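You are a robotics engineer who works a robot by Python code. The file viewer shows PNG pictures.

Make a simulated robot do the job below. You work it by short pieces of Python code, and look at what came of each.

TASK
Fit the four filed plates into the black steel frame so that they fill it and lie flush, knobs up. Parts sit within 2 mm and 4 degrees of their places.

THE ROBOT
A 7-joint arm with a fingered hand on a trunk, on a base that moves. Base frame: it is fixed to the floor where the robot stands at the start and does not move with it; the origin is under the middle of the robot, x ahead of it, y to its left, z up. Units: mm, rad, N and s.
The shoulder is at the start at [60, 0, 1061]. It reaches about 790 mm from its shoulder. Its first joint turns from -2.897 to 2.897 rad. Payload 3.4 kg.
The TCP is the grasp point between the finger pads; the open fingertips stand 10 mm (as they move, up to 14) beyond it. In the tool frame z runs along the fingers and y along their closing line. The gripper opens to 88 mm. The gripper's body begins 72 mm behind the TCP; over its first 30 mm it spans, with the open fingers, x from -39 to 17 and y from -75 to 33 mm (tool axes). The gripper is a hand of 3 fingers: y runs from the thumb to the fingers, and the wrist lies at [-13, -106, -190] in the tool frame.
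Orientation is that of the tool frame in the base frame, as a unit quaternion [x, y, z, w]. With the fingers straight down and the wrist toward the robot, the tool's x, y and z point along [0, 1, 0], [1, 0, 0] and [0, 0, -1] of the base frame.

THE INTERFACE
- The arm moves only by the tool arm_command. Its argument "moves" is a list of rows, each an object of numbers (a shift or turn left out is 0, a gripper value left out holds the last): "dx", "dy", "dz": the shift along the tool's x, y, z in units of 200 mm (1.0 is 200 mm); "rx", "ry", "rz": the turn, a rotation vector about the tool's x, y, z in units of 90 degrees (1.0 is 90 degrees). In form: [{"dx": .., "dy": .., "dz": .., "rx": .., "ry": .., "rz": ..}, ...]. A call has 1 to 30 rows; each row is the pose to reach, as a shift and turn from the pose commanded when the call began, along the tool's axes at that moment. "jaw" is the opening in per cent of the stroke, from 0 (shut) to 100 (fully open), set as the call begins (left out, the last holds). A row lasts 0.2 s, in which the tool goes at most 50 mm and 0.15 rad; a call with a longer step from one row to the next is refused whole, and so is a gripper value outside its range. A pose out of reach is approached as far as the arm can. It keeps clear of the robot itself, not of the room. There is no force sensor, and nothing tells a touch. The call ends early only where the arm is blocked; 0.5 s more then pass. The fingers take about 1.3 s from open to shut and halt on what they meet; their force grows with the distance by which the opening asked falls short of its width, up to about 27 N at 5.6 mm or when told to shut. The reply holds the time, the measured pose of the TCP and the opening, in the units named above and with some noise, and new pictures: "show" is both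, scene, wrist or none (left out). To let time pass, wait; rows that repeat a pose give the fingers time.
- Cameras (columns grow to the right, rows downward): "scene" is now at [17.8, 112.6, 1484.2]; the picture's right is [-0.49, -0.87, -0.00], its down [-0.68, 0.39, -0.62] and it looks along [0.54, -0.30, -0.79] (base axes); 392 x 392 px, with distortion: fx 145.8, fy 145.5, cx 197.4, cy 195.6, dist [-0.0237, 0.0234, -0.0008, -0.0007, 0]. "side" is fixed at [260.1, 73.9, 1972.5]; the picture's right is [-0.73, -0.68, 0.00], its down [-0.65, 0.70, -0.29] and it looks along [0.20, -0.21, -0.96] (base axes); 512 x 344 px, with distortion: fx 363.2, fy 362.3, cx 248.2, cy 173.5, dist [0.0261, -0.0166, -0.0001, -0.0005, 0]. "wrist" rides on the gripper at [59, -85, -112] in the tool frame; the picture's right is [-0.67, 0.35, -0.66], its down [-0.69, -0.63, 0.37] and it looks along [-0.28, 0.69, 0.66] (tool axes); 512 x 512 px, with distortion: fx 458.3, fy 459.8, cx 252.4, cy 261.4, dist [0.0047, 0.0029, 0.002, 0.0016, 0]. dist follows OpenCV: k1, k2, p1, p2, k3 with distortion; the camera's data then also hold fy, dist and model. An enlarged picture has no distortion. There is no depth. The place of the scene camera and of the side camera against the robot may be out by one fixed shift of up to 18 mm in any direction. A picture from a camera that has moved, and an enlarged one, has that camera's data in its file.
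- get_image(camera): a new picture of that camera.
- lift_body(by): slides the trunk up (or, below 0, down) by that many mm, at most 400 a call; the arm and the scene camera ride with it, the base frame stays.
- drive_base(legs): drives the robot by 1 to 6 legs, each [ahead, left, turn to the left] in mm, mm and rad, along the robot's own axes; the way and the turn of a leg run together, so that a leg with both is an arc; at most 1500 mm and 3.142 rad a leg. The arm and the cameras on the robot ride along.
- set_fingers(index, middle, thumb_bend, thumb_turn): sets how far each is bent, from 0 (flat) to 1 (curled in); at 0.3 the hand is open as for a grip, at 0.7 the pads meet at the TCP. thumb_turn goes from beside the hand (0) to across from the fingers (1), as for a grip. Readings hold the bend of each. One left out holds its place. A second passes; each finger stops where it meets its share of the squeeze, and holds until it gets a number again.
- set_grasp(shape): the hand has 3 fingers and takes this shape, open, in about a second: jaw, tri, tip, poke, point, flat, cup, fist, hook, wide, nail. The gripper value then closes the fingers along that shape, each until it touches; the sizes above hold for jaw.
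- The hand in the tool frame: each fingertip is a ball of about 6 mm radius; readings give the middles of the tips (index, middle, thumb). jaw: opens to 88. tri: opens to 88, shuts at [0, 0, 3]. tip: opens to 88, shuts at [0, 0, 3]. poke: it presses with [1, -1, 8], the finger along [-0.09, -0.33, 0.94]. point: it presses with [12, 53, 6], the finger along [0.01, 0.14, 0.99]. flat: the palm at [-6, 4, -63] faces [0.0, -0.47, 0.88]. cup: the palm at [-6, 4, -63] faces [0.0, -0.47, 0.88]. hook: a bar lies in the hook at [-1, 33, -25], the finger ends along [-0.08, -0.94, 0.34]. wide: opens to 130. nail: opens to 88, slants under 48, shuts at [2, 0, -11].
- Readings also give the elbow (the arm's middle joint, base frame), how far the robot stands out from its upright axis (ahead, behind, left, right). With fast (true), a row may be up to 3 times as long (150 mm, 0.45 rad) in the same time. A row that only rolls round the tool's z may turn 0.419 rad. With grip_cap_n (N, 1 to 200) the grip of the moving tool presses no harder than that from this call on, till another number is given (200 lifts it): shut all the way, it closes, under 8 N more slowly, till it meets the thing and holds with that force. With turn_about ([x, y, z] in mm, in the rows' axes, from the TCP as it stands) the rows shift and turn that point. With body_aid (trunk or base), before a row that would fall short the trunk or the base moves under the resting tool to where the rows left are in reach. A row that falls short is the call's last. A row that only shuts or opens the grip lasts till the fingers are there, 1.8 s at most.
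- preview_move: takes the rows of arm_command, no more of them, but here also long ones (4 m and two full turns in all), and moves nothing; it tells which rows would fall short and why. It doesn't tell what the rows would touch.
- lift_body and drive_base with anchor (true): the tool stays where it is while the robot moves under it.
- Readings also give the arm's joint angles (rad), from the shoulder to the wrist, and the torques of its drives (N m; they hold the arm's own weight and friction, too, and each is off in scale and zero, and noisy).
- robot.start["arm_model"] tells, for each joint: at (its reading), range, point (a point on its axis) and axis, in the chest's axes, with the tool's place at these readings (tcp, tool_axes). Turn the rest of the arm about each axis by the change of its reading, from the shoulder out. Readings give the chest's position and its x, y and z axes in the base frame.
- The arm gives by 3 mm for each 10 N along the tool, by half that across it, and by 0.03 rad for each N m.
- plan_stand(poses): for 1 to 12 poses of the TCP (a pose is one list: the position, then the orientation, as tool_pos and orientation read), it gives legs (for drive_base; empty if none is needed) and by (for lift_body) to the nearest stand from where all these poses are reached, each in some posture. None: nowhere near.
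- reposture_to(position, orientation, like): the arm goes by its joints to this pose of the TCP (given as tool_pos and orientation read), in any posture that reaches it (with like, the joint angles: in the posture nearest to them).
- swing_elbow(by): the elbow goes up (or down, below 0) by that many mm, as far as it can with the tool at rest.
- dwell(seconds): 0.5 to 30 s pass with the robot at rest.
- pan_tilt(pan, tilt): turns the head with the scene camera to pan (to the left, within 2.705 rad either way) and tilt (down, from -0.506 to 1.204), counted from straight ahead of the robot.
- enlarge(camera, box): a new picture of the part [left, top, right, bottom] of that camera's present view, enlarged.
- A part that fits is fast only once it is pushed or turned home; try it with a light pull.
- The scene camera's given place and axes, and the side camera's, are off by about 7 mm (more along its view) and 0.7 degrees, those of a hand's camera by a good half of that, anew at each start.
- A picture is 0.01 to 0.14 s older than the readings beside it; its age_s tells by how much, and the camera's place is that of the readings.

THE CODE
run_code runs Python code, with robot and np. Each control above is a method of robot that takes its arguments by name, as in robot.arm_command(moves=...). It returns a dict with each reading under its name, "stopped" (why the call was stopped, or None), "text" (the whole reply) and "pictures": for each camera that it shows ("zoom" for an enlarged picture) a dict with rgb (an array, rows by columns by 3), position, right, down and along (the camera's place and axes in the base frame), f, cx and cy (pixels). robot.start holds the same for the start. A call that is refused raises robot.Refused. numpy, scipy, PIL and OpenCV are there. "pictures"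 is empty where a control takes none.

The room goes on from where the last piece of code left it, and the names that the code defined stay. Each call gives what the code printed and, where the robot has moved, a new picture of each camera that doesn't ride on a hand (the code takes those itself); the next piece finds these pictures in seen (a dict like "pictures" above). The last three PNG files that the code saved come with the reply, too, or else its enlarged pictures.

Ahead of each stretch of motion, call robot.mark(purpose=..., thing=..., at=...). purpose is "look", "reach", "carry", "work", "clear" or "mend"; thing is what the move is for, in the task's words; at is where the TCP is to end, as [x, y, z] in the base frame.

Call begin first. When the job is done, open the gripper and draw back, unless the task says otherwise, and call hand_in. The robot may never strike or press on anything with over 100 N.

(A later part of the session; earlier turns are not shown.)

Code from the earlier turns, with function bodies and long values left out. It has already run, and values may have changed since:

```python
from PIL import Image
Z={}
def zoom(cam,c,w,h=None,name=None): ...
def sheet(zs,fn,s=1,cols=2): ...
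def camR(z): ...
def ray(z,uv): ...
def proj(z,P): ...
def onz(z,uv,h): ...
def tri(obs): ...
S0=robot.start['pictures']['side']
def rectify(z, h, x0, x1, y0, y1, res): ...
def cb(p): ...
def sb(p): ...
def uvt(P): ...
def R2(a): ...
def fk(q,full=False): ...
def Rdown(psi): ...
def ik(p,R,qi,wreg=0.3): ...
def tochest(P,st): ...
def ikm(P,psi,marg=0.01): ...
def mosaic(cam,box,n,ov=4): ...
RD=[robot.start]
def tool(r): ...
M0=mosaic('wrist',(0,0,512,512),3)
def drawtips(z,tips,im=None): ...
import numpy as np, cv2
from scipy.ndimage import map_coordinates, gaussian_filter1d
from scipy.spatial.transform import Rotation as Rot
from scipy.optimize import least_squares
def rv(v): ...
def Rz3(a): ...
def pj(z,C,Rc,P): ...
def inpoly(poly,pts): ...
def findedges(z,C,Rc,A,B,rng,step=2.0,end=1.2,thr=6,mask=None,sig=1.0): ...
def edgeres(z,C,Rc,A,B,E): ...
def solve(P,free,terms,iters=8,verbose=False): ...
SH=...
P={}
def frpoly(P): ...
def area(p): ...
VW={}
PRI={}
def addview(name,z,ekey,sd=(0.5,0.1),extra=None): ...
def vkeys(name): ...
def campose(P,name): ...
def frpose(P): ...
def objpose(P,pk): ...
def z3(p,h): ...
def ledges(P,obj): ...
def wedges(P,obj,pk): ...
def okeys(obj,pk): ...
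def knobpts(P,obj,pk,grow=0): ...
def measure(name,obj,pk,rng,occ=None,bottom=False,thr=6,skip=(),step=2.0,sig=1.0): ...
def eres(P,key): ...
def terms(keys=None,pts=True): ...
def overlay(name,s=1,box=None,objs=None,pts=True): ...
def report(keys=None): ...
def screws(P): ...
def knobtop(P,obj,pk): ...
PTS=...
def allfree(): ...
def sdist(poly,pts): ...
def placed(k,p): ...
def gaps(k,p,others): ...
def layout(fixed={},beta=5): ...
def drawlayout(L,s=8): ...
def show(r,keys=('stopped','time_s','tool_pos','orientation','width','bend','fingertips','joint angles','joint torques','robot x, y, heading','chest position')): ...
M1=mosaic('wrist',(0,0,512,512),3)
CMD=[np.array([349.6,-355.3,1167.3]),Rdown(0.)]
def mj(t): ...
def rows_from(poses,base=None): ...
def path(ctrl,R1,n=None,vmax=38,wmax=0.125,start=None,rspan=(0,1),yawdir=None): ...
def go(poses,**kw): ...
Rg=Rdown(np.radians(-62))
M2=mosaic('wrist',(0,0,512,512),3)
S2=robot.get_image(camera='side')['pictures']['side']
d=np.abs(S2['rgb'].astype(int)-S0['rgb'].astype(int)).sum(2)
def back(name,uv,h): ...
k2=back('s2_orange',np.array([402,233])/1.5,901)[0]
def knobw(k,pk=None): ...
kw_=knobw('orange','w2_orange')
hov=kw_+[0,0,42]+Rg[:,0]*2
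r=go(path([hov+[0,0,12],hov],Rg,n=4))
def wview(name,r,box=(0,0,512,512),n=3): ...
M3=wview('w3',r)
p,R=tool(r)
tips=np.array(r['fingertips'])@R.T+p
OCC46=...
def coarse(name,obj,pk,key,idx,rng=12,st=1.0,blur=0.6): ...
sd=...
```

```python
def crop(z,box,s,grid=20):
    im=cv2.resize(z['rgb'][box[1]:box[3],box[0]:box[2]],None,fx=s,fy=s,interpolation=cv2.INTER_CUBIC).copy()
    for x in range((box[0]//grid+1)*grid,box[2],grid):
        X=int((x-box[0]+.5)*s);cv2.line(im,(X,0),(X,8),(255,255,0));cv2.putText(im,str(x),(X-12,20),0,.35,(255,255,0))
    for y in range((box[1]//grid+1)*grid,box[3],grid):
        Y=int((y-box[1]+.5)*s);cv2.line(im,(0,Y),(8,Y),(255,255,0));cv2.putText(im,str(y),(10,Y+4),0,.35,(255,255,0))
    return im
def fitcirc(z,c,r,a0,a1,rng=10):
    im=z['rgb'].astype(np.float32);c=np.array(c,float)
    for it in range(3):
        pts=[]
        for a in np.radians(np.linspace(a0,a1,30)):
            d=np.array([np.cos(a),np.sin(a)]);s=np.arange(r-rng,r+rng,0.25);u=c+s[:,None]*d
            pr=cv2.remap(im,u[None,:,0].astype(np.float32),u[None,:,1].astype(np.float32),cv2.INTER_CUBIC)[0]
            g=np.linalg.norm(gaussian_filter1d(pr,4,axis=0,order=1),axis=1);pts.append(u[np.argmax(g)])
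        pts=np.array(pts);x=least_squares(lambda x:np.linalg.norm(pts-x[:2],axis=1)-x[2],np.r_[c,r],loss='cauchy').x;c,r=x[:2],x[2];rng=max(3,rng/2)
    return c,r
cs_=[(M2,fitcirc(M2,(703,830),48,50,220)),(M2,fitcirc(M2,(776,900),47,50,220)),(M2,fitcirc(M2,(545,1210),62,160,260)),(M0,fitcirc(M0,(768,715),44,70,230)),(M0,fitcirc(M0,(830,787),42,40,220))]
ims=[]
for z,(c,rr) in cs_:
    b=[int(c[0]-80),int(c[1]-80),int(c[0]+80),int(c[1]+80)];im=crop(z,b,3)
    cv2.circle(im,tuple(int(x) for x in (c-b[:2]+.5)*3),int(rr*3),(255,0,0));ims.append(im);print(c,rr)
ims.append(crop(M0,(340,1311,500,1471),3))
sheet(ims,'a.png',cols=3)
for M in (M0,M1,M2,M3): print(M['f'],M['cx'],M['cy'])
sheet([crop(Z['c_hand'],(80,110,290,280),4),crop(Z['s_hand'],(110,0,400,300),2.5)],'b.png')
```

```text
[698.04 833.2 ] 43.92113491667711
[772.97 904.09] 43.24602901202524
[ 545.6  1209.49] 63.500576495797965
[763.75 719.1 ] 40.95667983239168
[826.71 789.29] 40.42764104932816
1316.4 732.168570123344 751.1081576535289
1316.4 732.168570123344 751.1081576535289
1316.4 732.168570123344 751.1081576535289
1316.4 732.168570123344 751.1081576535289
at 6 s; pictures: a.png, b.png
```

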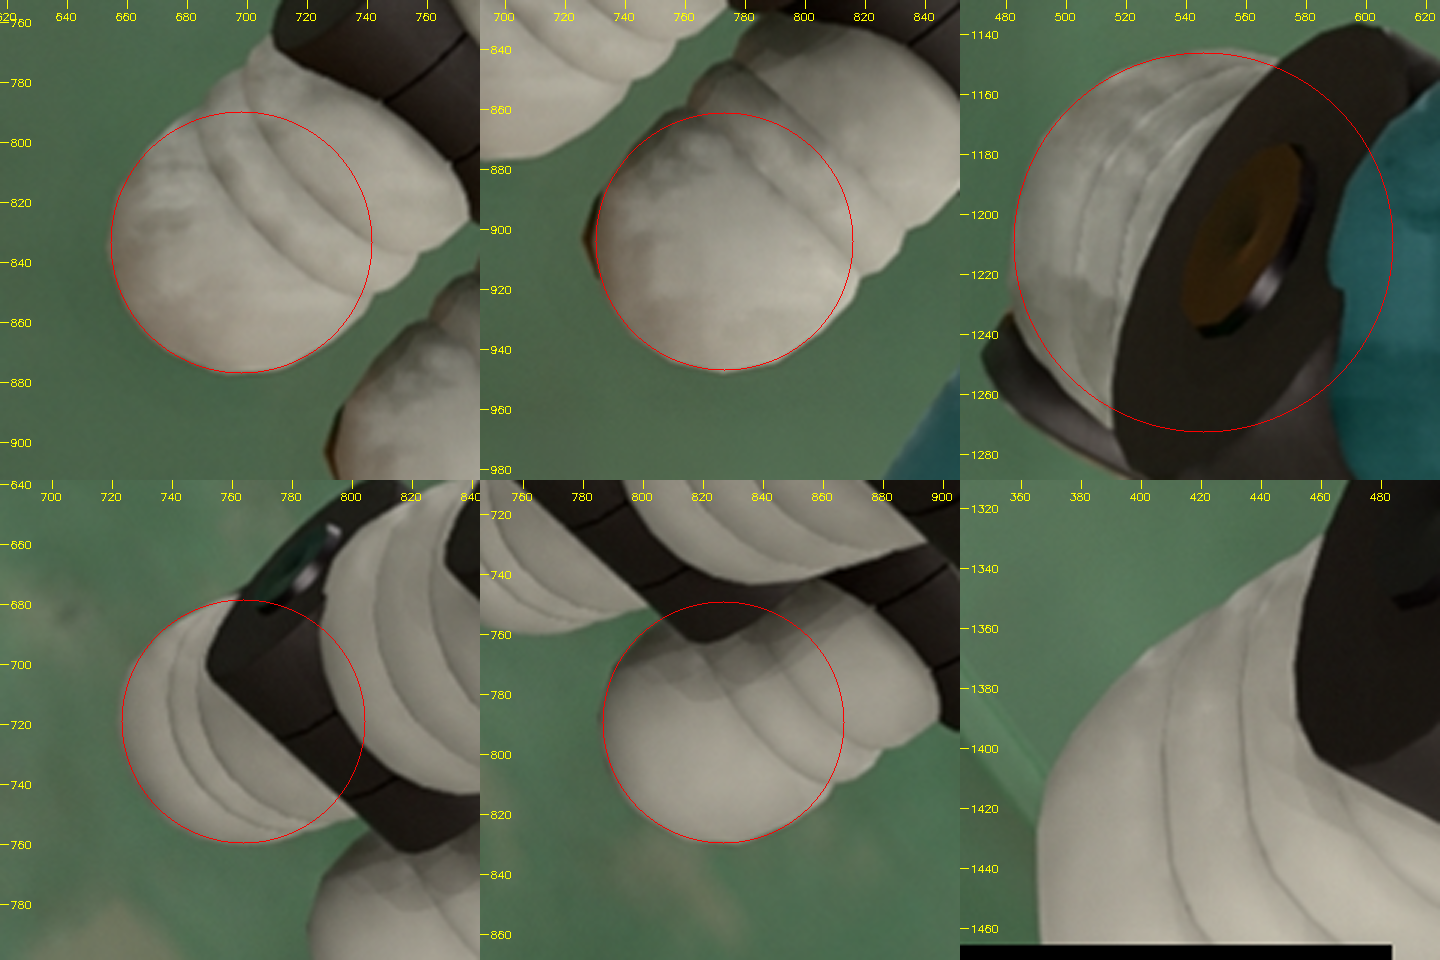

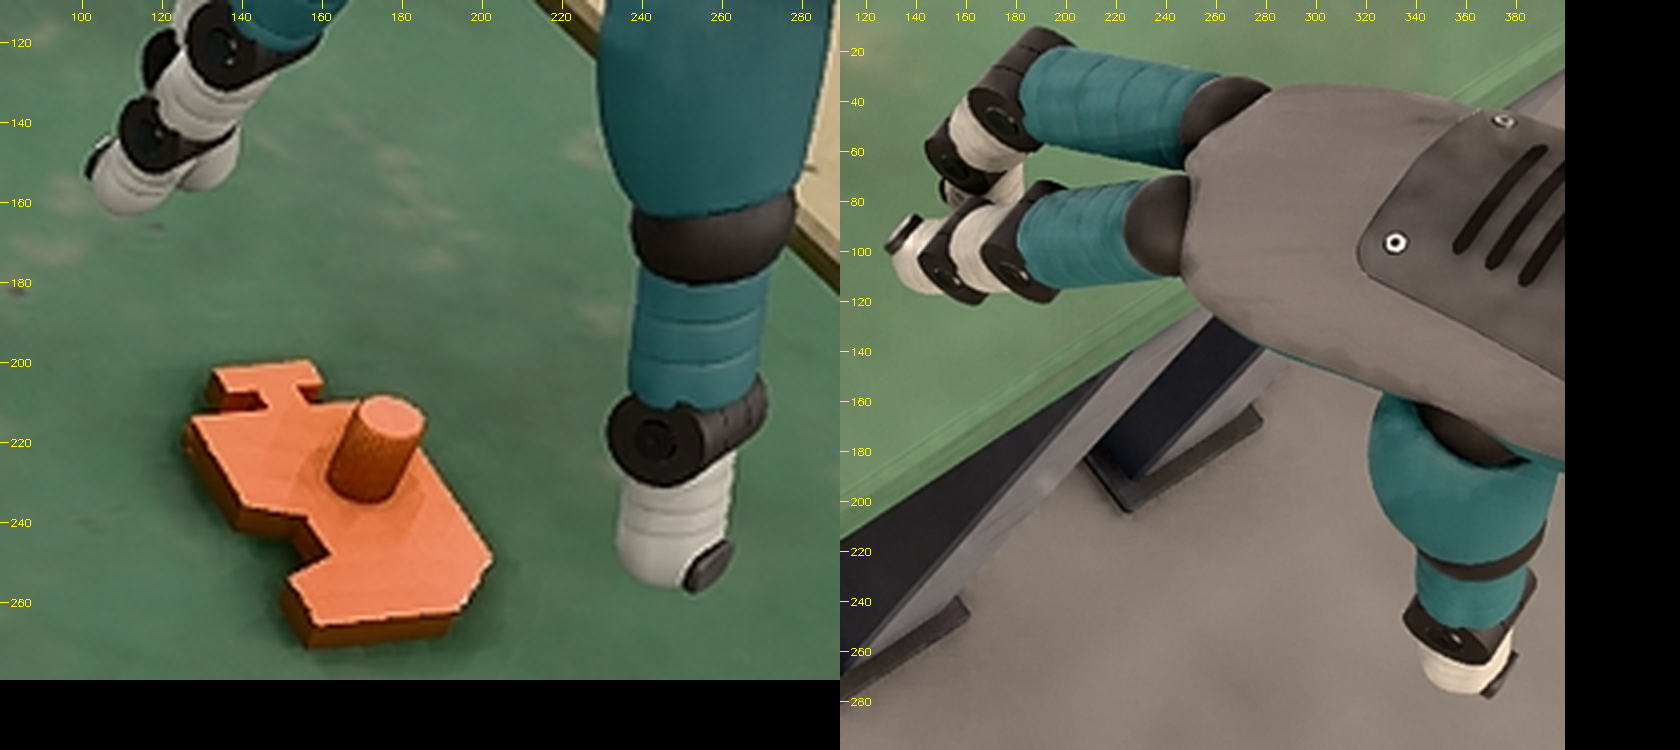

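```python
HE_C=np.array([58.8,-85.3,-112.6])
HE_R=Rot.from_matrix([camR(M)@tool(r_)[1] for M,r_ in ((M0,RD[0]),(M1,RD[1]),(M2,RD[2]),(M3,RD[3]))]).mean().as_matrix()
print([np.degrees(Rot.from_matrix(camR(M)@tool(r_)[1]@HE_R.T).as_rotvec()) for M,r_ in ((M0,RD[0]),(M1,RD[1]),(M2,RD[2]),(M3,RD[3]))])
def toolpose(P,name):
    C,Rc=campose(P,name);e=P['e_wrist'];Ct=HE_C+HE_R.T@e[:3];Rt=rv(np.radians(e[3:]))@HE_R
    R=Rc.T@Rt;return R,C-R@Ct
def tipfn(name,tp):
    tp=np.array(tp,float)
    def f(P):
        R,t=toolpose(P,name);return tp@R.T+t
    return f
T0=np.array(RD[0]['fingertips']);T46=np.array(RD[3]['fingertips'])
P['x_s1']=np.zeros(6);PRI['x_s1']=(np.zeros(6),np.array([2,2,.3,.03,.03,.15]))
for nm in ('w1','w2','w3','cc2_orange','cc3_orange'): VW[nm]['x']='x_s1'
for nm in ('w0','w1','w2','w3'): PRI['v_'+nm]=(np.zeros(6),np.array([1,1,1,.15,.15,.15]));P['v_'+nm][:]=0
for nm in ('cc2_orange','cc3_orange'): PRI['v_'+nm]=(np.zeros(6),np.array([.7,.7,.7,.1,.1,.1]))
PRI['e_wrist']=(np.zeros(6),np.array([3,3,4,.35,.35,.35]))
addview('c_hand',Z['c_hand'],'e_scene',(0.001,0.002));addview('s_hand',Z['s_hand'],'e_side',(0.001,0.002))
PTS+=[('w0',tipfn('w0',T0[:2]),[],np.array([cs_[3][1][0],cs_[4][1][0]]),3.),('w0',tipfn('w0',T0[2:]),[],np.array([[446,1447.]]),10.),
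      ('w3',tipfn('w3',T46),[],np.array([cs_[i][1][0] for i in range(3)]),3.),
      ('c_hand',tipfn('w0',T0),vkeys('w0'),np.array([(111.5,153.5),(130,148),(246.5,243.5)]),1.2),
      ('s_hand',tipfn('w0',T0[[0,2]]),vkeys('w0'),np.array([(146,102),(359,260.)]),2.)]
addview('cc1_frame',Z['c1_frame'],'e_scene',(0.7,0.1),'x_s1')
print(coarse('cc1_frame','frame','w_frame','v_cc1_frame',[0,1],5),coarse('cc2_orange','orange','w2_orange','v_cc2_orange',[0,1],5),coarse('w1','frame','w_frame','v_w1',[0,1],8))
for rng in (2,1.2,0.9):
    measure('cc1_frame','frame','w_frame',rng,thr=3);measure('w1','frame','w_frame',rng,thr=3);measure('cc2_orange','orange','w2_orange',rng)
    sd=solve(P,allfree(),terms(),10)
report()
for k in ('e_side','e_scene','e_wrist','x_s1','v_w0','v_w1','v_w3','v_cc1_frame','v_cc2_orange','h','fr','w_frame'): print(k,P[k],sd[k])
for (name,fn,ks,uv,s_) in PTS[-5:]: print(name,(pj(VW[name]['z'],*campose(P,name),fn(P))-uv).ravel())
R,t=toolpose(P,'w3');Ro,to=objpose(P,'w2_orange');print('knob base in tool',R.T@(knobw('orange','w2_orange')-t),'table normal in tool',R.T@[0,0,1])
```

```text
[array([ 0.08, -0.01, -0.12]), array([ 0.08, -0.14, -0.05]), array([-0.1 ,  0.1 ,  0.16]), array([-0.06,  0.05,  0.02])]
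[ 3. -1.] [ 2. -1.] [ 4. -2.]
('s_frame2', 'frame', 'w_frame') 611 median mm 0.141
('s_yellow', 'yellow', 'w_yellow') 165 median mm 0.034
('s_white', 'white', 'w_white') 157 median mm 0.036
('s_grey', 'grey', 'w_grey') 156 median mm 0.051
('s_orange', 'orange', 'w_orange') 167 median mm 0.054
('c_frame', 'frame', 'w_frame') 611 median mm 0.131
('w0', 'frame', 'w_frame') 596 median mm 0.068
('c_yellow', 'yellow', 'w_yellow') 220 median mm 0.061
('c_white', 'white', 'w_white') 218 median mm 0.082
('c_grey', 'grey', 'w_grey') 204 median mm 0.097
('c_orange', 'orange', 'w_orange') 210 median mm 0.102
('s2_orange', 'orange', 'w2_orange') 167 median mm 0.065
('w3', 'orange', 'w2_orange') 142 median mm 0.023
('cc1_frame', 'frame', 'w_frame') 605 median mm 0.131
('w1', 'frame', 'w_frame') 272 median mm 0.061
('cc2_orange', 'orange', 'w2_orange') 156 median mm 0.096
e_side [-0.95 -2.81  8.08  0.12 -0.25 -0.08] [1.73 1.51 2.39 0.06 0.08 0.16]
e_scene [-0.83  3.28 -6.03 -0.27 -0.73 -0.14] [1.68 1.02 1.66 0.03 0.11 0.13]
e_wrist [ 2.87 -1.76 -1.52 -0.07 -0.06  0.27] [0.33 0.44 0.6  0.13 0.1  0.12]
x_s1 [ 1.98 -0.55  0.07 -0.    0.02  0.  ] [0.87 0.91 0.28 0.03 0.03 0.07]
v_w0 [-0.98  1.05 -0.47 -0.18 -0.19  0.03] [0.76 0.75 0.71 0.1  0.09 0.1 ]
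v_w1 [ 1.01 -0.23  1.67 -0.03  0.11  0.05] [0.75 0.73 0.78 0.1  0.1  0.09]
v_w3 [-0.03 -0.83 -1.16  0.18 -0.14  0.05] [0.8  0.75 0.76 0.11 0.11 0.1 ]
v_cc1_frame [-0.04  0.24  0.   -0.04  0.06 -0.01] [0.58 0.59 0.47 0.05 0.04 0.06]
v_cc2_orange [-0.19  0.21  0.12 -0.02  0.07 -0.03] [0.62 0.61 0.65 0.05 0.06 0.07]
h [878.82   8.76  18.84] [1.05 0.04 0.09]
fr [152.61 111.27  18.2   18.28  26.69  47.31  36.8   11.24  85.15  99.47   9.38  19.25  20.3 ] [0.39 0.29 0.11 0.12 0.17 0.18 0.15 0.12 0.24 0.28 0.06 0.05 0.06]
w_frame [ 492.26 -107.47 -104.14] [1.22 1.17 0.17]
w0 [ 0.4   1.22  2.32 -2.91]
w0 [ -2.27 -13.39]
w3 [ 0.64  0.15 -0.22  4.81 -1.5  -0.45]
c_hand [ 2.21  0.51 -1.17 -0.89  0.25 -0.22]
s_hand [ 0.44  2.26 -1.43 -0.23]
knob base in tool [ -7.11 -10.41  33.93] table normal in tool [ 0.01  0.   -1.  ]
at 6 s; pictures: none, as the robot has not moved
```

```python
def grasp_target(name,k,pk,zt=14.5):
    R,t=toolpose(P,name);kb=R.T@(knobw(k,pk)-t);n=R.T@[0,0,1.]
    d=kb+n*11.5-np.array([-1.9,1.0,zt-11.5]);print('knob base in tool',kb,'shift',d);return d
d=grasp_target('w3','orange','w2_orange')
tgt=CMD[0]+CMD[1]@d
robot.mark(purpose='reach',thing='orange plate',at=[float(x) for x in tgt])
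r=go(path([tgt+[0,0,d[2]-1],tgt],CMD[1],n=5))
M4=wview('w4',r);VW['w4']['x']='x_s1';VW['w4']['occ']=[OCC46];PRI['v_w4']=(np.zeros(6),np.array([1,1,1,.15,.15,.15]))
print(coarse('w4','orange','w2_orange','v_w4',[0,1],4))
for rng in (1.5,0.8):
    measure('w4','orange','w2_orange',rng,bottom=True);sd=solve(P,['v_w4'],terms([('w4','orange','w2_orange')],False))
print(P['v_w4']);grasp_target('w4','orange','w2_orange')
Image.fromarray(overlay('w4',1.2,(200,600,1000,1471))).save('a.png')
```

```text
knob base in tool [ -7.11 -10.41  33.93] shift [ -5.1  -11.39  19.43]
stopped None; time_s 7.6; tool_pos [434.4, -525.4, 903.6]; width 39.9; fingertips [[5.4, 26.2, 3.2], [-9.2, 25.8, 3.0], [0.3, -26.4, 3.1]]; joint angles [-1.227, -1.018, -1.927, 1.686, -1.583, 0.745, 0.981]; joint torques [-0.57, 10.03, 5.25, -3.31, -0.3, -0.41, 0.06]; 
  read-cmd [3.12 0.18 1.64] [ 0.22 -0.42 -0.12]
cam in tool [  57.93  -84.67 -111.73] in cmd [  60.03  -83.24 -113.84]
[-1. -1.]
[-0.77 -1.21  0.44  0.11 -0.07  0.03]
knob base in tool [-0.87  1.02 15.52] shift [1.14 0.03 1.02]
at 8 s; pictures: scene, side, a.png
```

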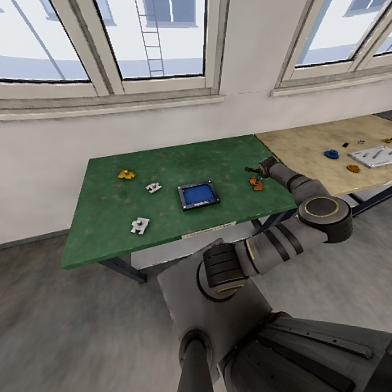

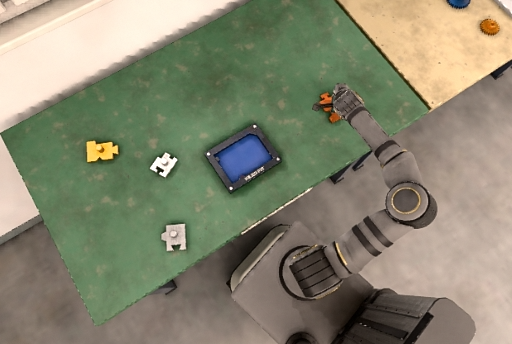

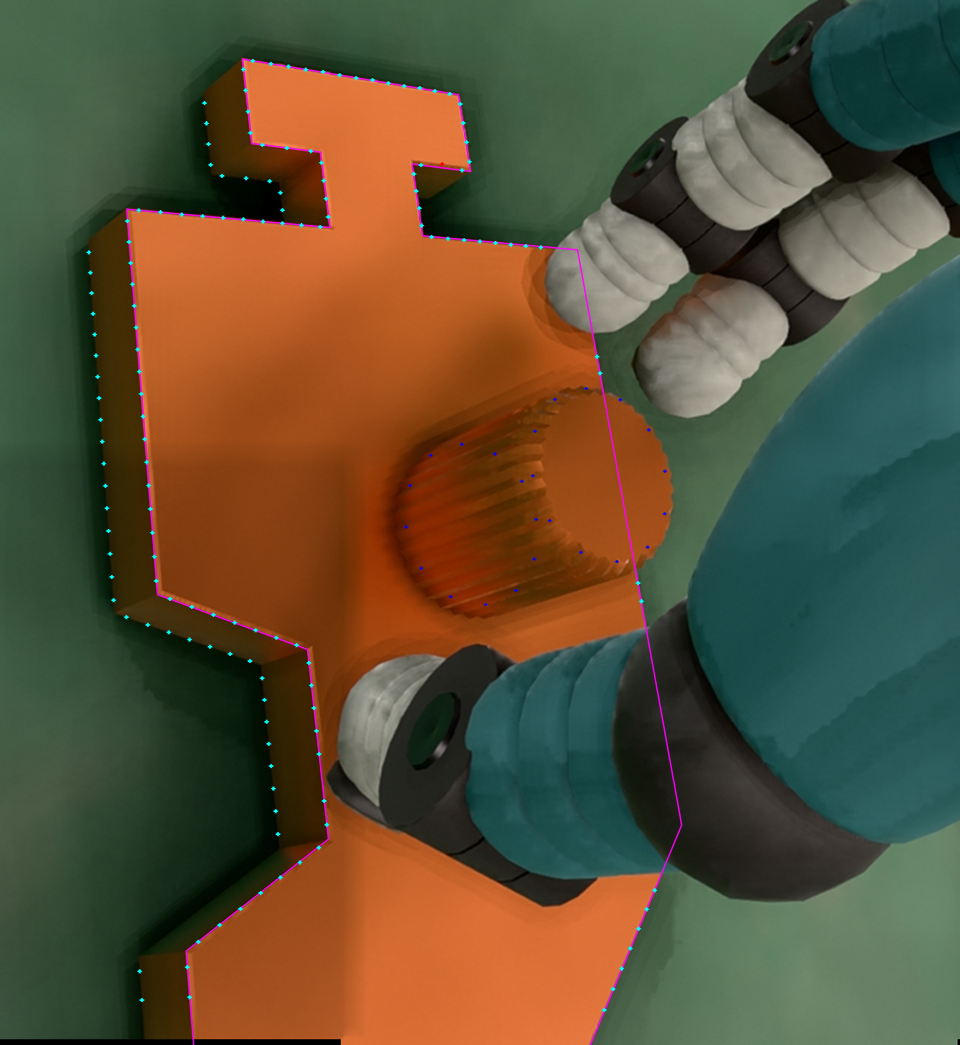

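```python
tgt=CMD[0]+CMD[1]@np.array([0.6,0,0.8])
r=go([(tgt,CMD[1])]*4,jaw=0);print(r['bend'])
M5=wview('w5',r)
Image.fromarray(overlay('w5',1.2,(200,600,1000,1471),objs=[('orange','w2_orange')])).save('a.png')
```

```text
stopped None; time_s 9.7; tool_pos [433.7, -526.6, 902.0]; width 6.2; fingertips [[4.0, 7.8, 3.8], [-8.9, 8.2, 4.3], [-0.5, -13.9, 2.1]]; joint angles [-1.23, -1.019, -1.93, 1.686, -1.588, 0.744, 0.986]; joint torques [0.59, 10.53, 5.0, -3.14, -0.3, -0.17, -0.05]; 
  read-cmd [ 1.89 -1.31  0.84] [ 0.22 -0.42 -0.12]
[0.67, 0.68, 0.63, 1.0]
cam in tool [  58.37  -83.99 -112.72] in cmd [  58.67  -81.83 -114.04]
at 10 s; pictures: scene, side, a.png
```

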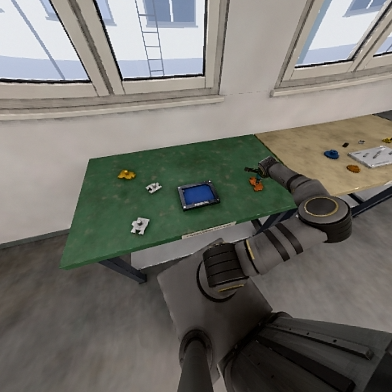

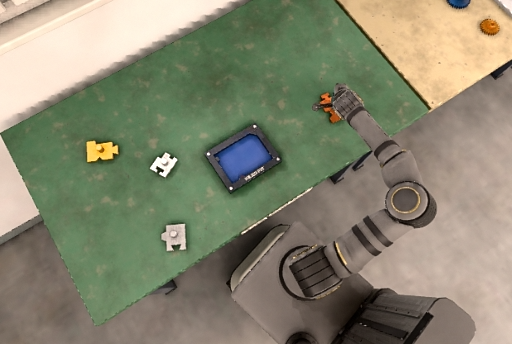

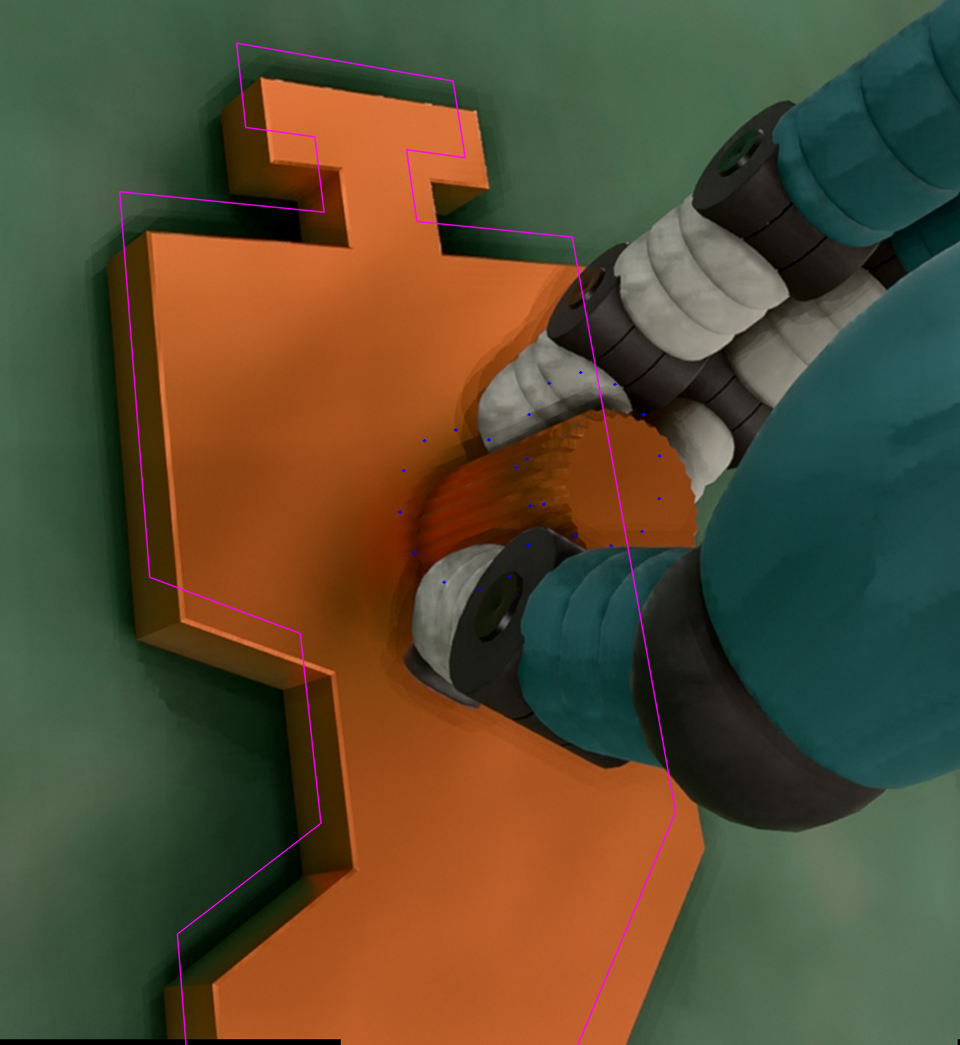

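```python
OCCG=np.array([(590,950),(645,865),(655,820),(700,790),(770,740),(850,675),(1000,590),(1080,515),(1150,488),(1500,560),(1500,1500),(1440,1500),(1280,1150),(940,1270),(870,1302),(800,1288),(755,1248),(700,1250),(590,1198),(527,1155),(535,1090),(565,1050),(600,1040)],float)
VW['w5']['x']='x_s1';VW['w5']['occ']=[OCCG];PRI['v_w5']=(np.zeros(6),np.array([1,1,1,.15,.15,.15]));P['v_w5'][:]=P['v_w4']
def setpose(pk,R,t):
    Rf,tf=frpose(P);Rl=Rf.T@R;tl=Rf.T@(t-tf)
    n=Rl[:,2];a=np.cross([0,0,1],n);s=np.linalg.norm(a);w=a/max(s,1e-12)*np.arcsin(s)
    Q=rv(w).T@Rl;P[pk]=np.r_[tl,np.degrees(w[:2]),np.degrees(np.arctan2(Q[1,0],Q[0,0]))]
def inhand(name,pk):
    R,t=toolpose(P,name);Ro,to=objpose(P,pk);return R.T@Ro,R.T@(to-t)
setpose('f5_orange',*objpose(P,'w2_orange'))
print(P['f5_orange'],coarse('w5','orange','f5_orange','f5_orange',[0,1],5))
for rng in (2,1.2,0.7,0.7):
    measure('w5','orange','f5_orange',rng,bottom=rng<1.5);sd=solve(P,['f5_orange'],terms([('w5','orange','f5_orange')],False))
print(P['f5_orange'],sd);report([('w5','orange','f5_orange')])
for nm,pk in(('w4','w2_orange'),('w5','f5_orange')):
    Ri,ti=inhand(nm,pk);print(ti,np.degrees(Ri[:2,2]),np.degrees(np.arctan2(Ri[1,0],Ri[0,0])))
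Image.fromarray(overlay('w5',1.2,(200,600,1000,1471))).save('a.png')
```

```text
[425.55  45.37 -10.08   0.     0.   -96.43] [ 3. -2.]
[425.17  45.2   -8.97  -0.06  -0.11 -96.17] {'f5_orange': array([0.05, 0.03, 0.07, 0.06, 0.09, 0.05])}
('w5', 'orange', 'f5_orange') 145 median mm 0.022
[-1.06  0.34 15.51] [0.51 0.02] -131.56583095347187
[-3.65 -0.87 13.97] [0.56 0.06] -131.7185360444589
at 10 s; pictures: a.png
```

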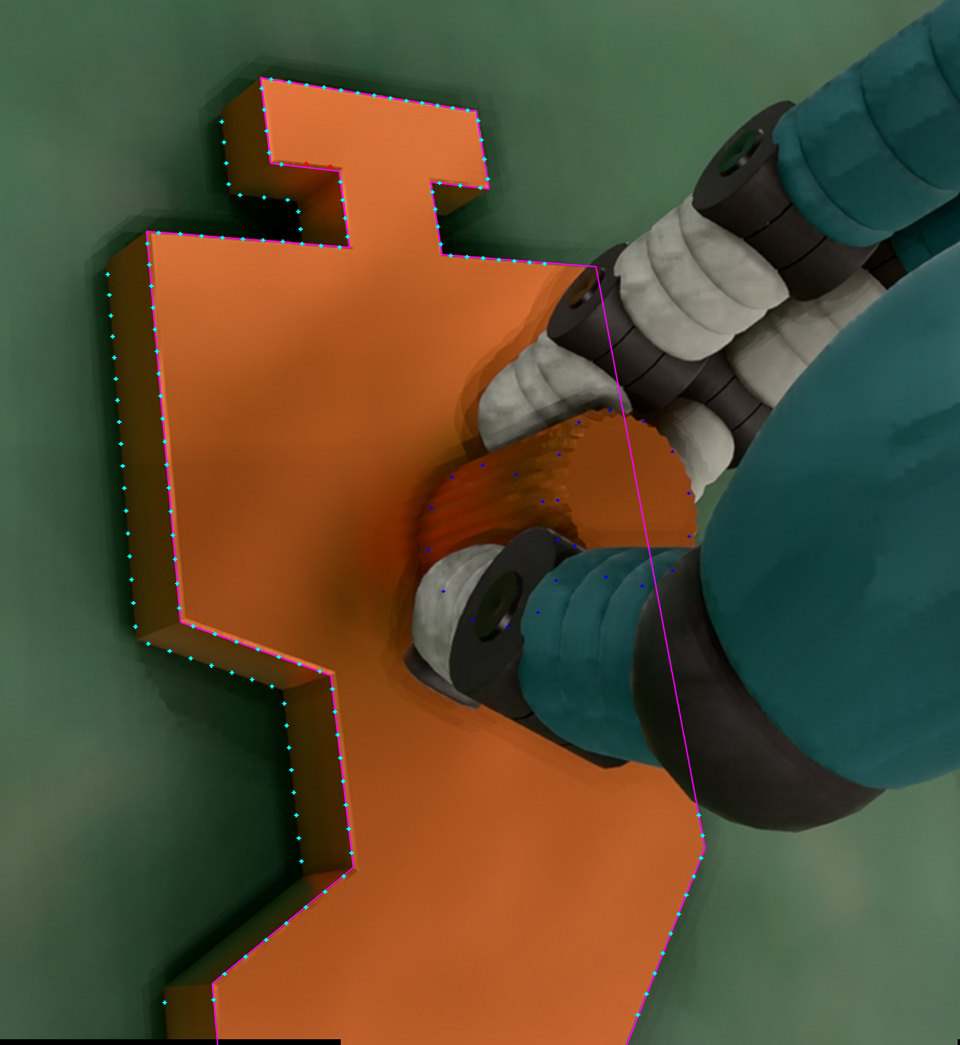

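```python
NOM=layout()
def target_cmd(name,pk,xyyaw,ztop):
    """commanded pose that brings the held plate (as fitted in view name) to this place in the frame"""
    Rf,tf=frpose(P);Rp=Rf@Rz3(np.radians(xyyaw[2]));tp=tf+Rf@np.r_[xyyaw[:2],ztop]
    Ri,ti=inhand(name,pk);Rd=Rp@Ri.T;td=tp-Rd@ti
    R,t=toolpose(P,name);p0,R0=VW[name]['cmd']
    return p0+(td-t),Rd@R.T@R0
pt,Rt=target_cmd('w5','f5_orange',NOM['orange'],P['h'][1]+12);print(NOM['orange'],pt,Rt)
ps=path([CMD[0]+[0,0,90],pt+[0,0,75],pt],Rt,rspan=(0.08,0.92));print(len(ps),[np.round(p[2]) for p,_ in ps])
pv=robot.preview_move(moves=rows_from(ps));print(pv['text'])
```

```text
[101.73  89.71  -0.05] [ 549.21 -220.07  930.89] [[-0.56  0.83 -0.  ]
 [ 0.83  0.56  0.  ]
 [ 0.   -0.   -1.  ]]
22 [np.float64(903.0), np.float64(909.0), np.float64(919.0), np.float64(931.0), np.float64(942.0), np.float64(953.0), np.float64(961.0), np.float64(967.0), np.float64(972.0), np.float64(975.0), np.float64(977.0), np.float64(979.0), np.float64(979.0), np.float64(978.0), np.float64(976.0), np.float64(972.0), np.float64(965.0), np.float64(957.0), np.float64(948.0), np.float64(939.0), np.float64(933.0), np.float64(931.0)]
every row is in reach
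fingertips at the last pose, as now bent (base frame): [[555.0, -213.0, 928.0], [563.0, -224.0, 928.0], [540.0, -229.0, 930.0]]
at 10 s; pictures: scene, side
```

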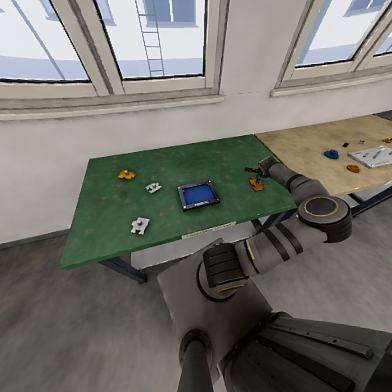

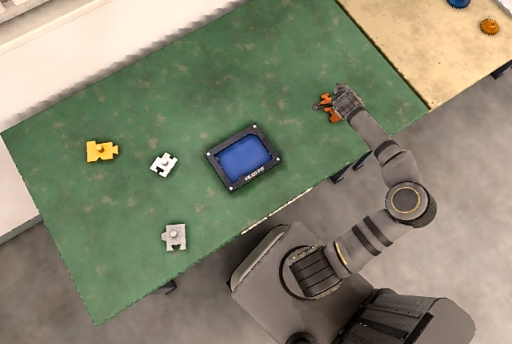

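```python
robot.mark(purpose='carry',thing='orange plate',at=[float(x) for x in pt-[0,0,21]])
r=go(ps)
def views(i,r,occ,stand='x_s1'):
    nm='w%d'%i;wview(nm,r);VW[nm]['x']=stand;VW[nm]['occ']=[occ] if occ is not None else [];PRI['v_'+nm]=(np.zeros(6),np.array([1,1,1,.15,.15,.15]))
    addview('s_%d'%i,mosaic('side',(200,114,288,198),2),'e_side',(0.001,0.002))
    C=robot.get_image(camera='scene')['pictures']['scene'];c=proj(C,[528,-192,900])[0]
    addview('cc%d'%i,zoom('scene',c,62),'e_scene',(0.7,0.1),stand)
views(6,r,OCCG)
def carry_over(name,pk,name0,pk0):
    Ri,ti=inhand(name0,pk0);R,t=toolpose(P,name);setpose(pk,R@Ri,t+R@ti)
carry_over('w6','f6_orange','w5','f5_orange');print(P['f6_orange'])
ob=[('orange','f6_orange'),('frame','w_frame')]
Image.fromarray(overlay('w6',0.9,objs=ob)).save('a.png')
sheet([overlay('s_6',1,objs=ob),overlay('cc6',2,objs=ob)],'b.png')
```

```text
stopped None; time_s 14.8; tool_pos [549.9, -221.1, 930.1]; width 0.0; fingertips [[4.8, -0.7, 1.7], [-8.7, -0.9, 2.0], [-1.0, 3.0, 0.5]]; joint angles [-1.422, -1.19, -1.604, 1.909, -0.873, 0.85, -0.59]; joint torques [0.1, 8.44, 6.21, -2.01, 0.17, -0.41, 0.0]; 
  read-cmd [ 0.69 -1.03 -0.79] [ 0.03 -0.16 -0.17]
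cam in tool [  59.08  -86.67 -114.8 ] in cmd [  58.23  -86.8  -113.72]
[99.83 86.92 20.47  0.35 -0.38 -0.06]
at 15 s; pictures: scene, side, a.png, b.png
```

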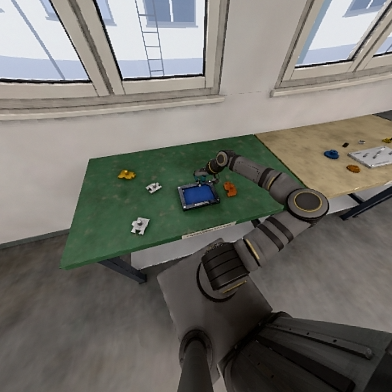

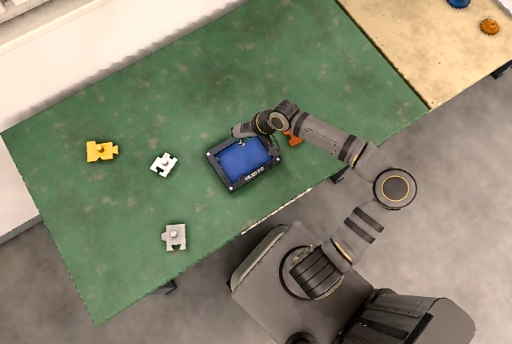

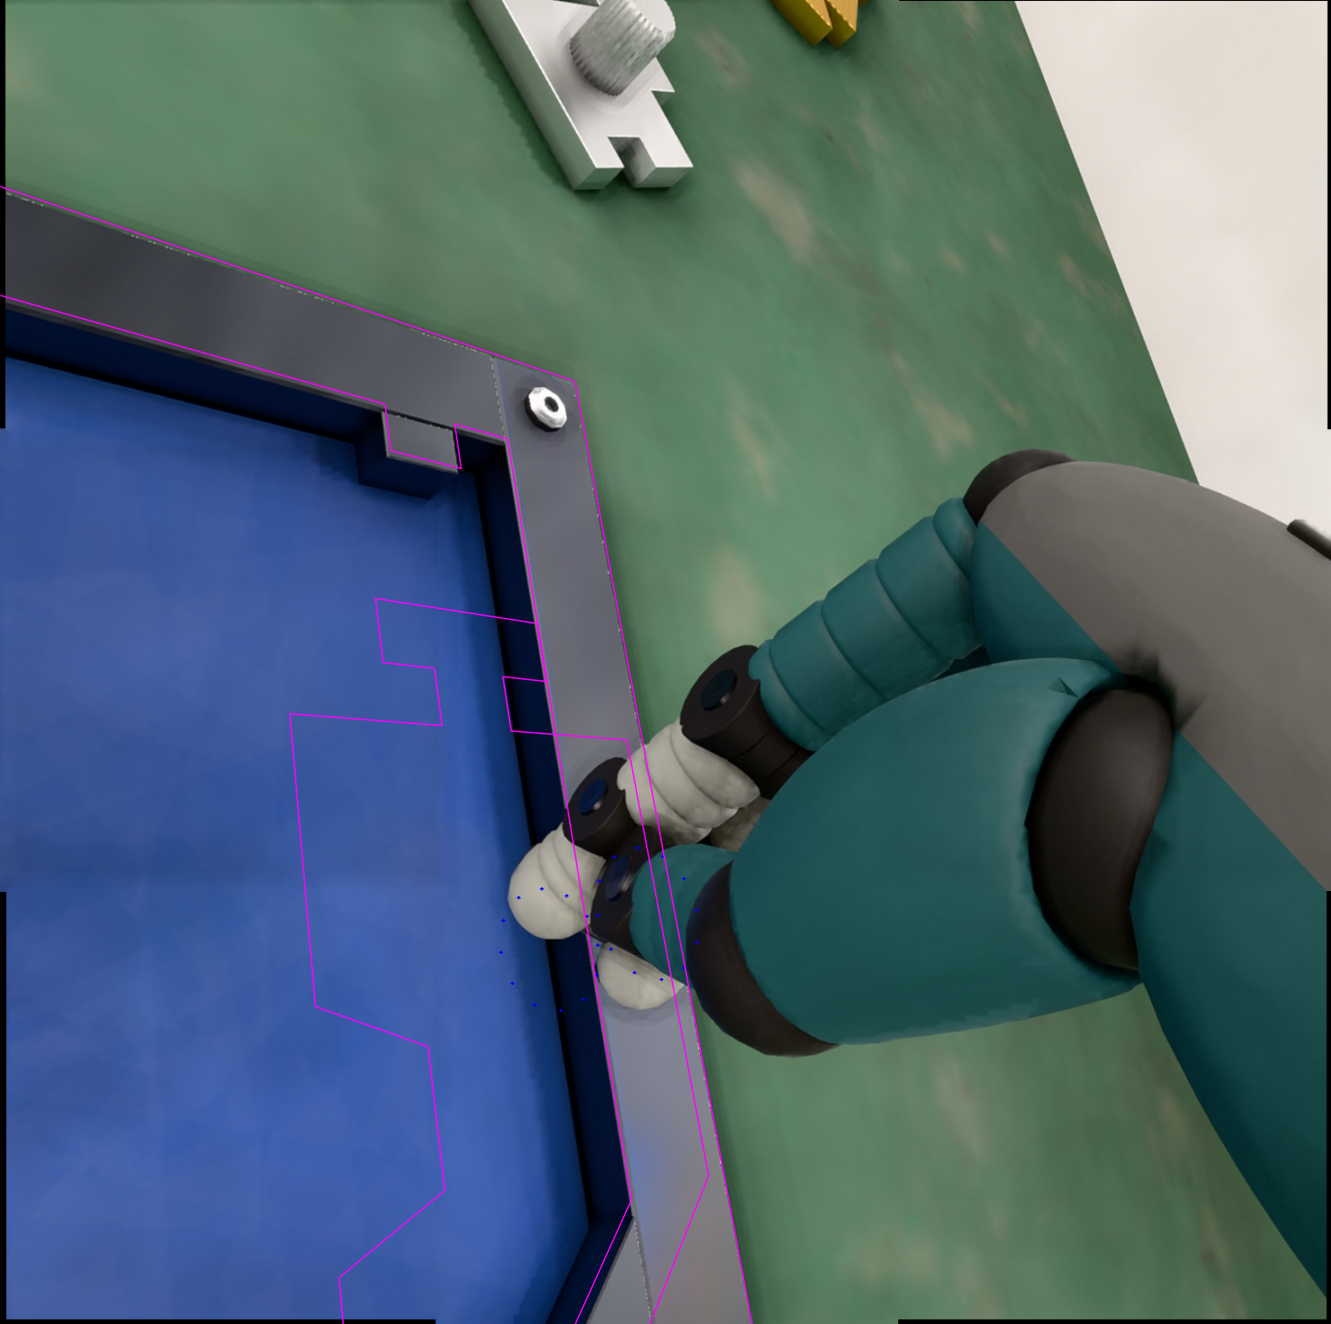

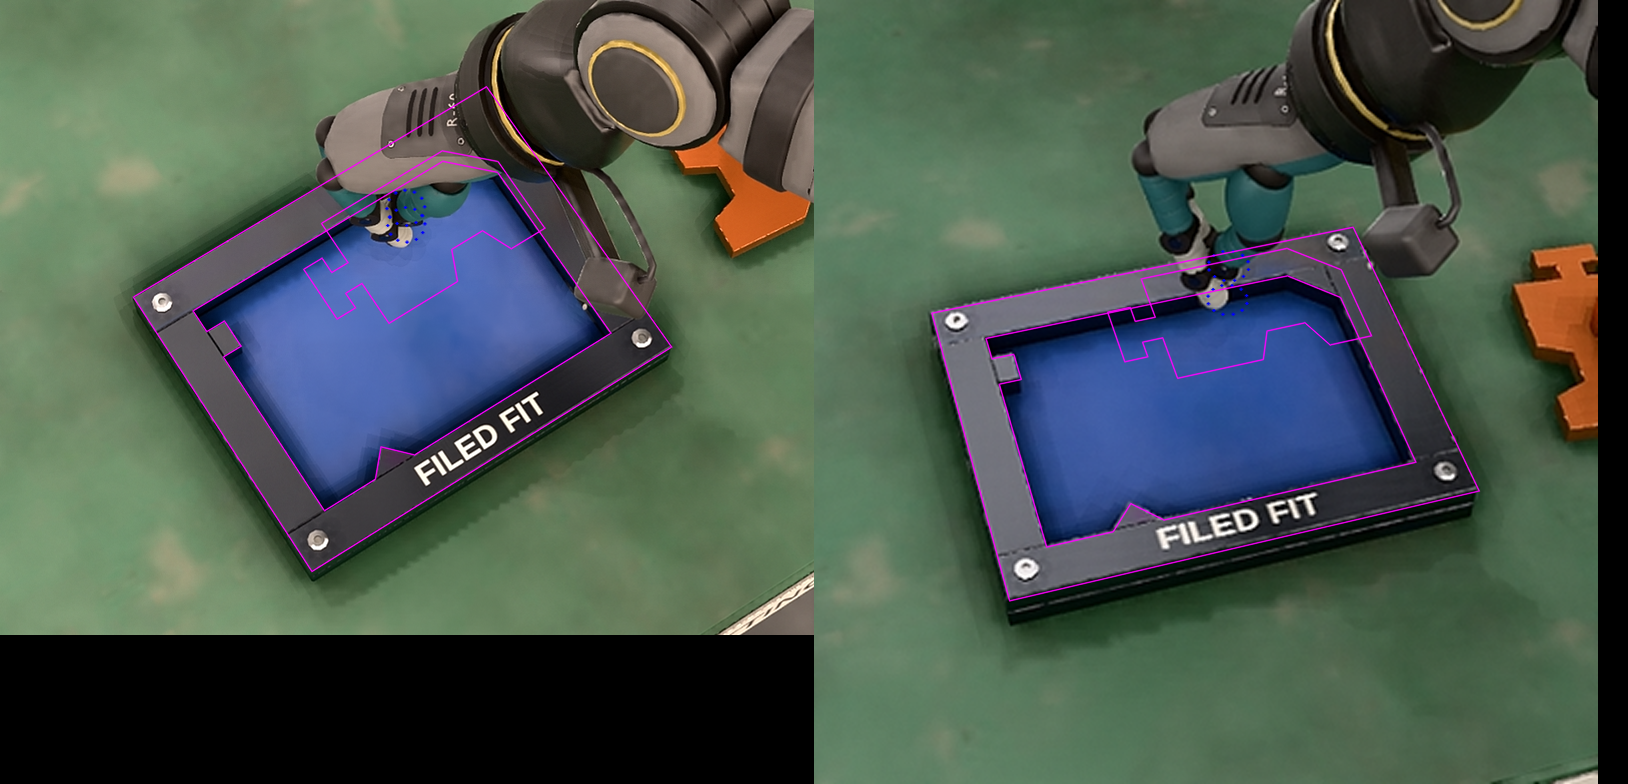

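```python
Z['s6_orange']=zoom('side',(293,135),70);Z['c6_orange']=zoom('scene',(230,189),48)
sheet([Z['s6_orange'],Z['c6_orange']],'a.png',s=1.7)
print(r['text'])
for k in SH:
    s=P['sh_'+k];a=area(s);cr=s[:,0]*np.roll(s[:,1],-1)-s[:,1]*np.roll(s[:,0],-1)
    print(k,a,((s+np.roll(s,-1,0))*cr[:,None]).sum(0)/(6*a)-P['kn_'+k])
```

```text
time_s: 14.8
tool_pos: [549.9, -221.1, 930.1]
orientation: [0.47, 0.883, 0.001, 0.0]
width: 0.0
shape: jaw
bend: [0.72, 0.72, 0.74, 1.0]
fingertips: [[4.8, -0.7, 1.7], [-8.7, -0.9, 2.0], [-1.0, 3.0, 0.5]]
joint angles: [-1.422, -1.19, -1.604, 1.909, -0.873, 0.85, -0.59]
joint torques: [0.1, 8.44, 6.21, -2.01, 0.17, -0.41, 0.0]
elbow: [157.3, -305.7, 1157.3]
joints allow a turn about the tool's z of: [3.491, -2.443]
trunk travel left (down, up): [-534.0, 56.0]
robot x, y, heading: [99.2, -64.5, 0.001]
stands out: [488.0, 262.0, 280.0, 315.0]
chest position: [100.2, -62.7, 1060.9]
chest axes: [[1.0, 0.0, 0.0005], [0.0, 1.0, 0.0001], [-0.0005, -0.0001, 1.0]]
head pan, tilt: [-0.517, 0.908]
yellow 4713.672463366386 [-3.58 -3.21]
white 3035.0593898158013 [ 4.89 -1.46]
grey 3955.3464887206246 [-4.34 -0.81]
orange 4540.474334989333 [ 3.62 -6.25]
at 15 s; pictures: a.png
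```

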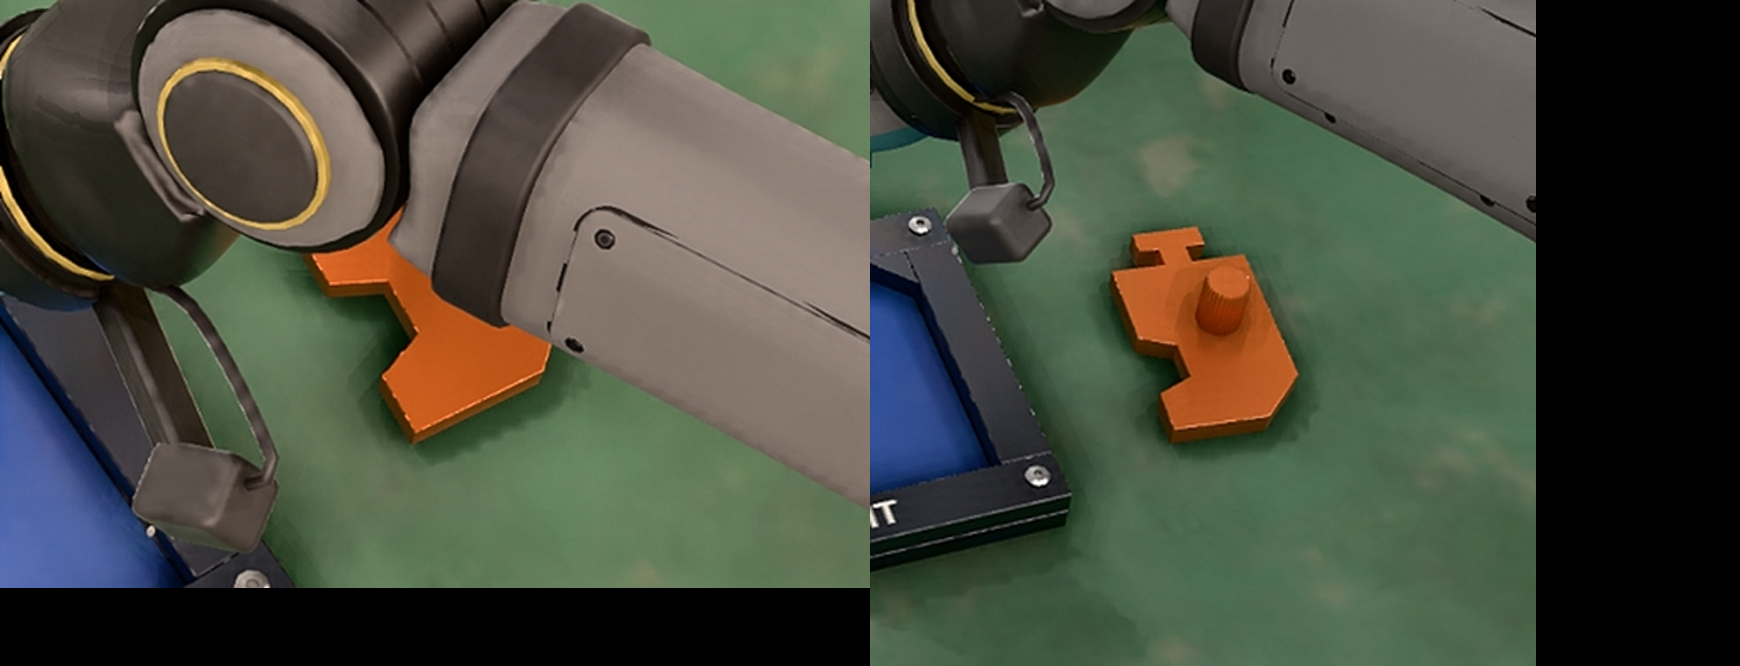

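```python
addview('s_6o',Z['s6_orange'],'e_side',(0.001,0.002));addview('cc6o',Z['c6_orange'],'e_scene',(0.7,0.1),'x_s1')
VW['cc6o']['v']='v_cc6'
k2=back('cc6o',np.array([1229-870,283])/1.7,908.6)[0]
P['w6_orange']=np.r_[k2[:2],160.]
VW['s_6o']['occ']=[np.array([(0,0),(870,0),(870,520),(500,335),(440,315),(425,270),(385,240),(310,262),(0,300)])/1.7]
VW['s_6']['occ']=[np.array([(305,110),(380,70),(520,0),(820,0),(820,220),(670,180),(670,320),(570,325),(560,220),(470,215),(420,255),(360,245),(310,180)],float)]
VW['cc6']['occ']=[(np.array([(1125,140),(1280,40),(1500,0),(1470,280),(1365,280),(1360,180),(1295,190),(1285,270),(1230,315),(1190,310),(1150,250)],float)-[814,0])/2]
VW['w6']['occ']=[np.array([(500,890),(560,800),(615,750),(680,690),(740,635),(950,490),(1030,440),(1400,520),(1400,1400),(1300,1400),(1135,995),(800,1065),(690,1010),(630,1020),(585,960),(530,945)])/0.9]
print(coarse('cc6','frame','w_frame','v_cc6',[0,1],3,0.5))
for rng in (1.5,1):
    for nm in('cc6','w6','s_6'):
        measure(nm,'frame','w_frame',rng,thr=3)
    solve(P,['v_cc6','v_w6'],terms([(nm,'frame','w_frame') for nm in('cc6','w6')],False))
print(coarse('cc6o','orange','w6_orange','w6_orange',[0,1],4))
for rng in (3,2,1,1):
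    for nm in('cc6o','s_6o'): measure(nm,'orange','w6_orange',rng)
    solve(P,['w6_orange'],terms([(nm,'orange','w6_orange') for nm in('cc6o','s_6o')],False))
print(P['w6_orange'])
print(coarse('w6','white','w_white','w_white',[0,1],0))
measure('w6','white','w_white',2)
sd=solve(P,allfree(),terms(),10)
measure('w6','white','w_white',1);measure('w6','frame','w_frame',0.7,thr=3)
sd=solve(P,allfree(),terms(),10)
for k in ('e_side','e_scene','e_wrist','x_s1','v_w3','v_w4','v_w6','h','fr','w_frame','w6_orange'): print(k,P[k],sd[k])
Image.fromarray(overlay('w6',1.0,(0,0,950,1471))).save('a.png')
sheet([overlay('s_6o',1.5),overlay('cc6o',1.5)],'b.png')
```

```text
[-1.  0.]
[-1.  0.]
[ 477.12 -376.57  160.02]
[0. 0.]
e_side [ 0.97 -2.56 10.09  0.13 -0.2   0.02] [1.43 1.28 2.05 0.06 0.06 0.13]
e_scene [ 1.04  3.57 -5.08 -0.27 -0.66 -0.05] [1.38 0.82 1.44 0.02 0.09 0.11]
e_wrist [ 3.21 -1.36 -0.97 -0.18  0.05  0.3 ] [0.27 0.35 0.53 0.11 0.08 0.1 ]
x_s1 [ 1.78 -0.07  0.11 -0.01  0.03  0.01] [0.77 0.8  0.26 0.03 0.02 0.06]
v_w3 [-0.1  -0.37 -0.67  0.14 -0.06  0.03] [0.63 0.57 0.54 0.1  0.1  0.08]
v_w4 [-0.87 -0.8   0.96  0.07 -0.01  0.03] [0.61 0.56 0.54 0.1  0.09 0.08]
v_w6 [ 1.23  0.81 -1.35  0.17 -0.03  0.  ] [0.69 0.67 0.52 0.08 0.08 0.07]
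h [879.51   8.69  18.85] [0.82 0.04 0.07]
fr [152.22 111.07  18.11  18.24  26.55  47.23  36.75  11.25  85.11  99.32   9.39  19.19  20.17] [0.32 0.24 0.1  0.11 0.14 0.16 0.12 0.1  0.19 0.22 0.05 0.04 0.05]
w_frame [ 490.77 -107.65 -104.02] [0.95 0.93 0.14]
w6_orange [ 476.27 -376.17  160.14] [0.92 0.92 0.16]
at 15 s; pictures: a.png, b.png
```

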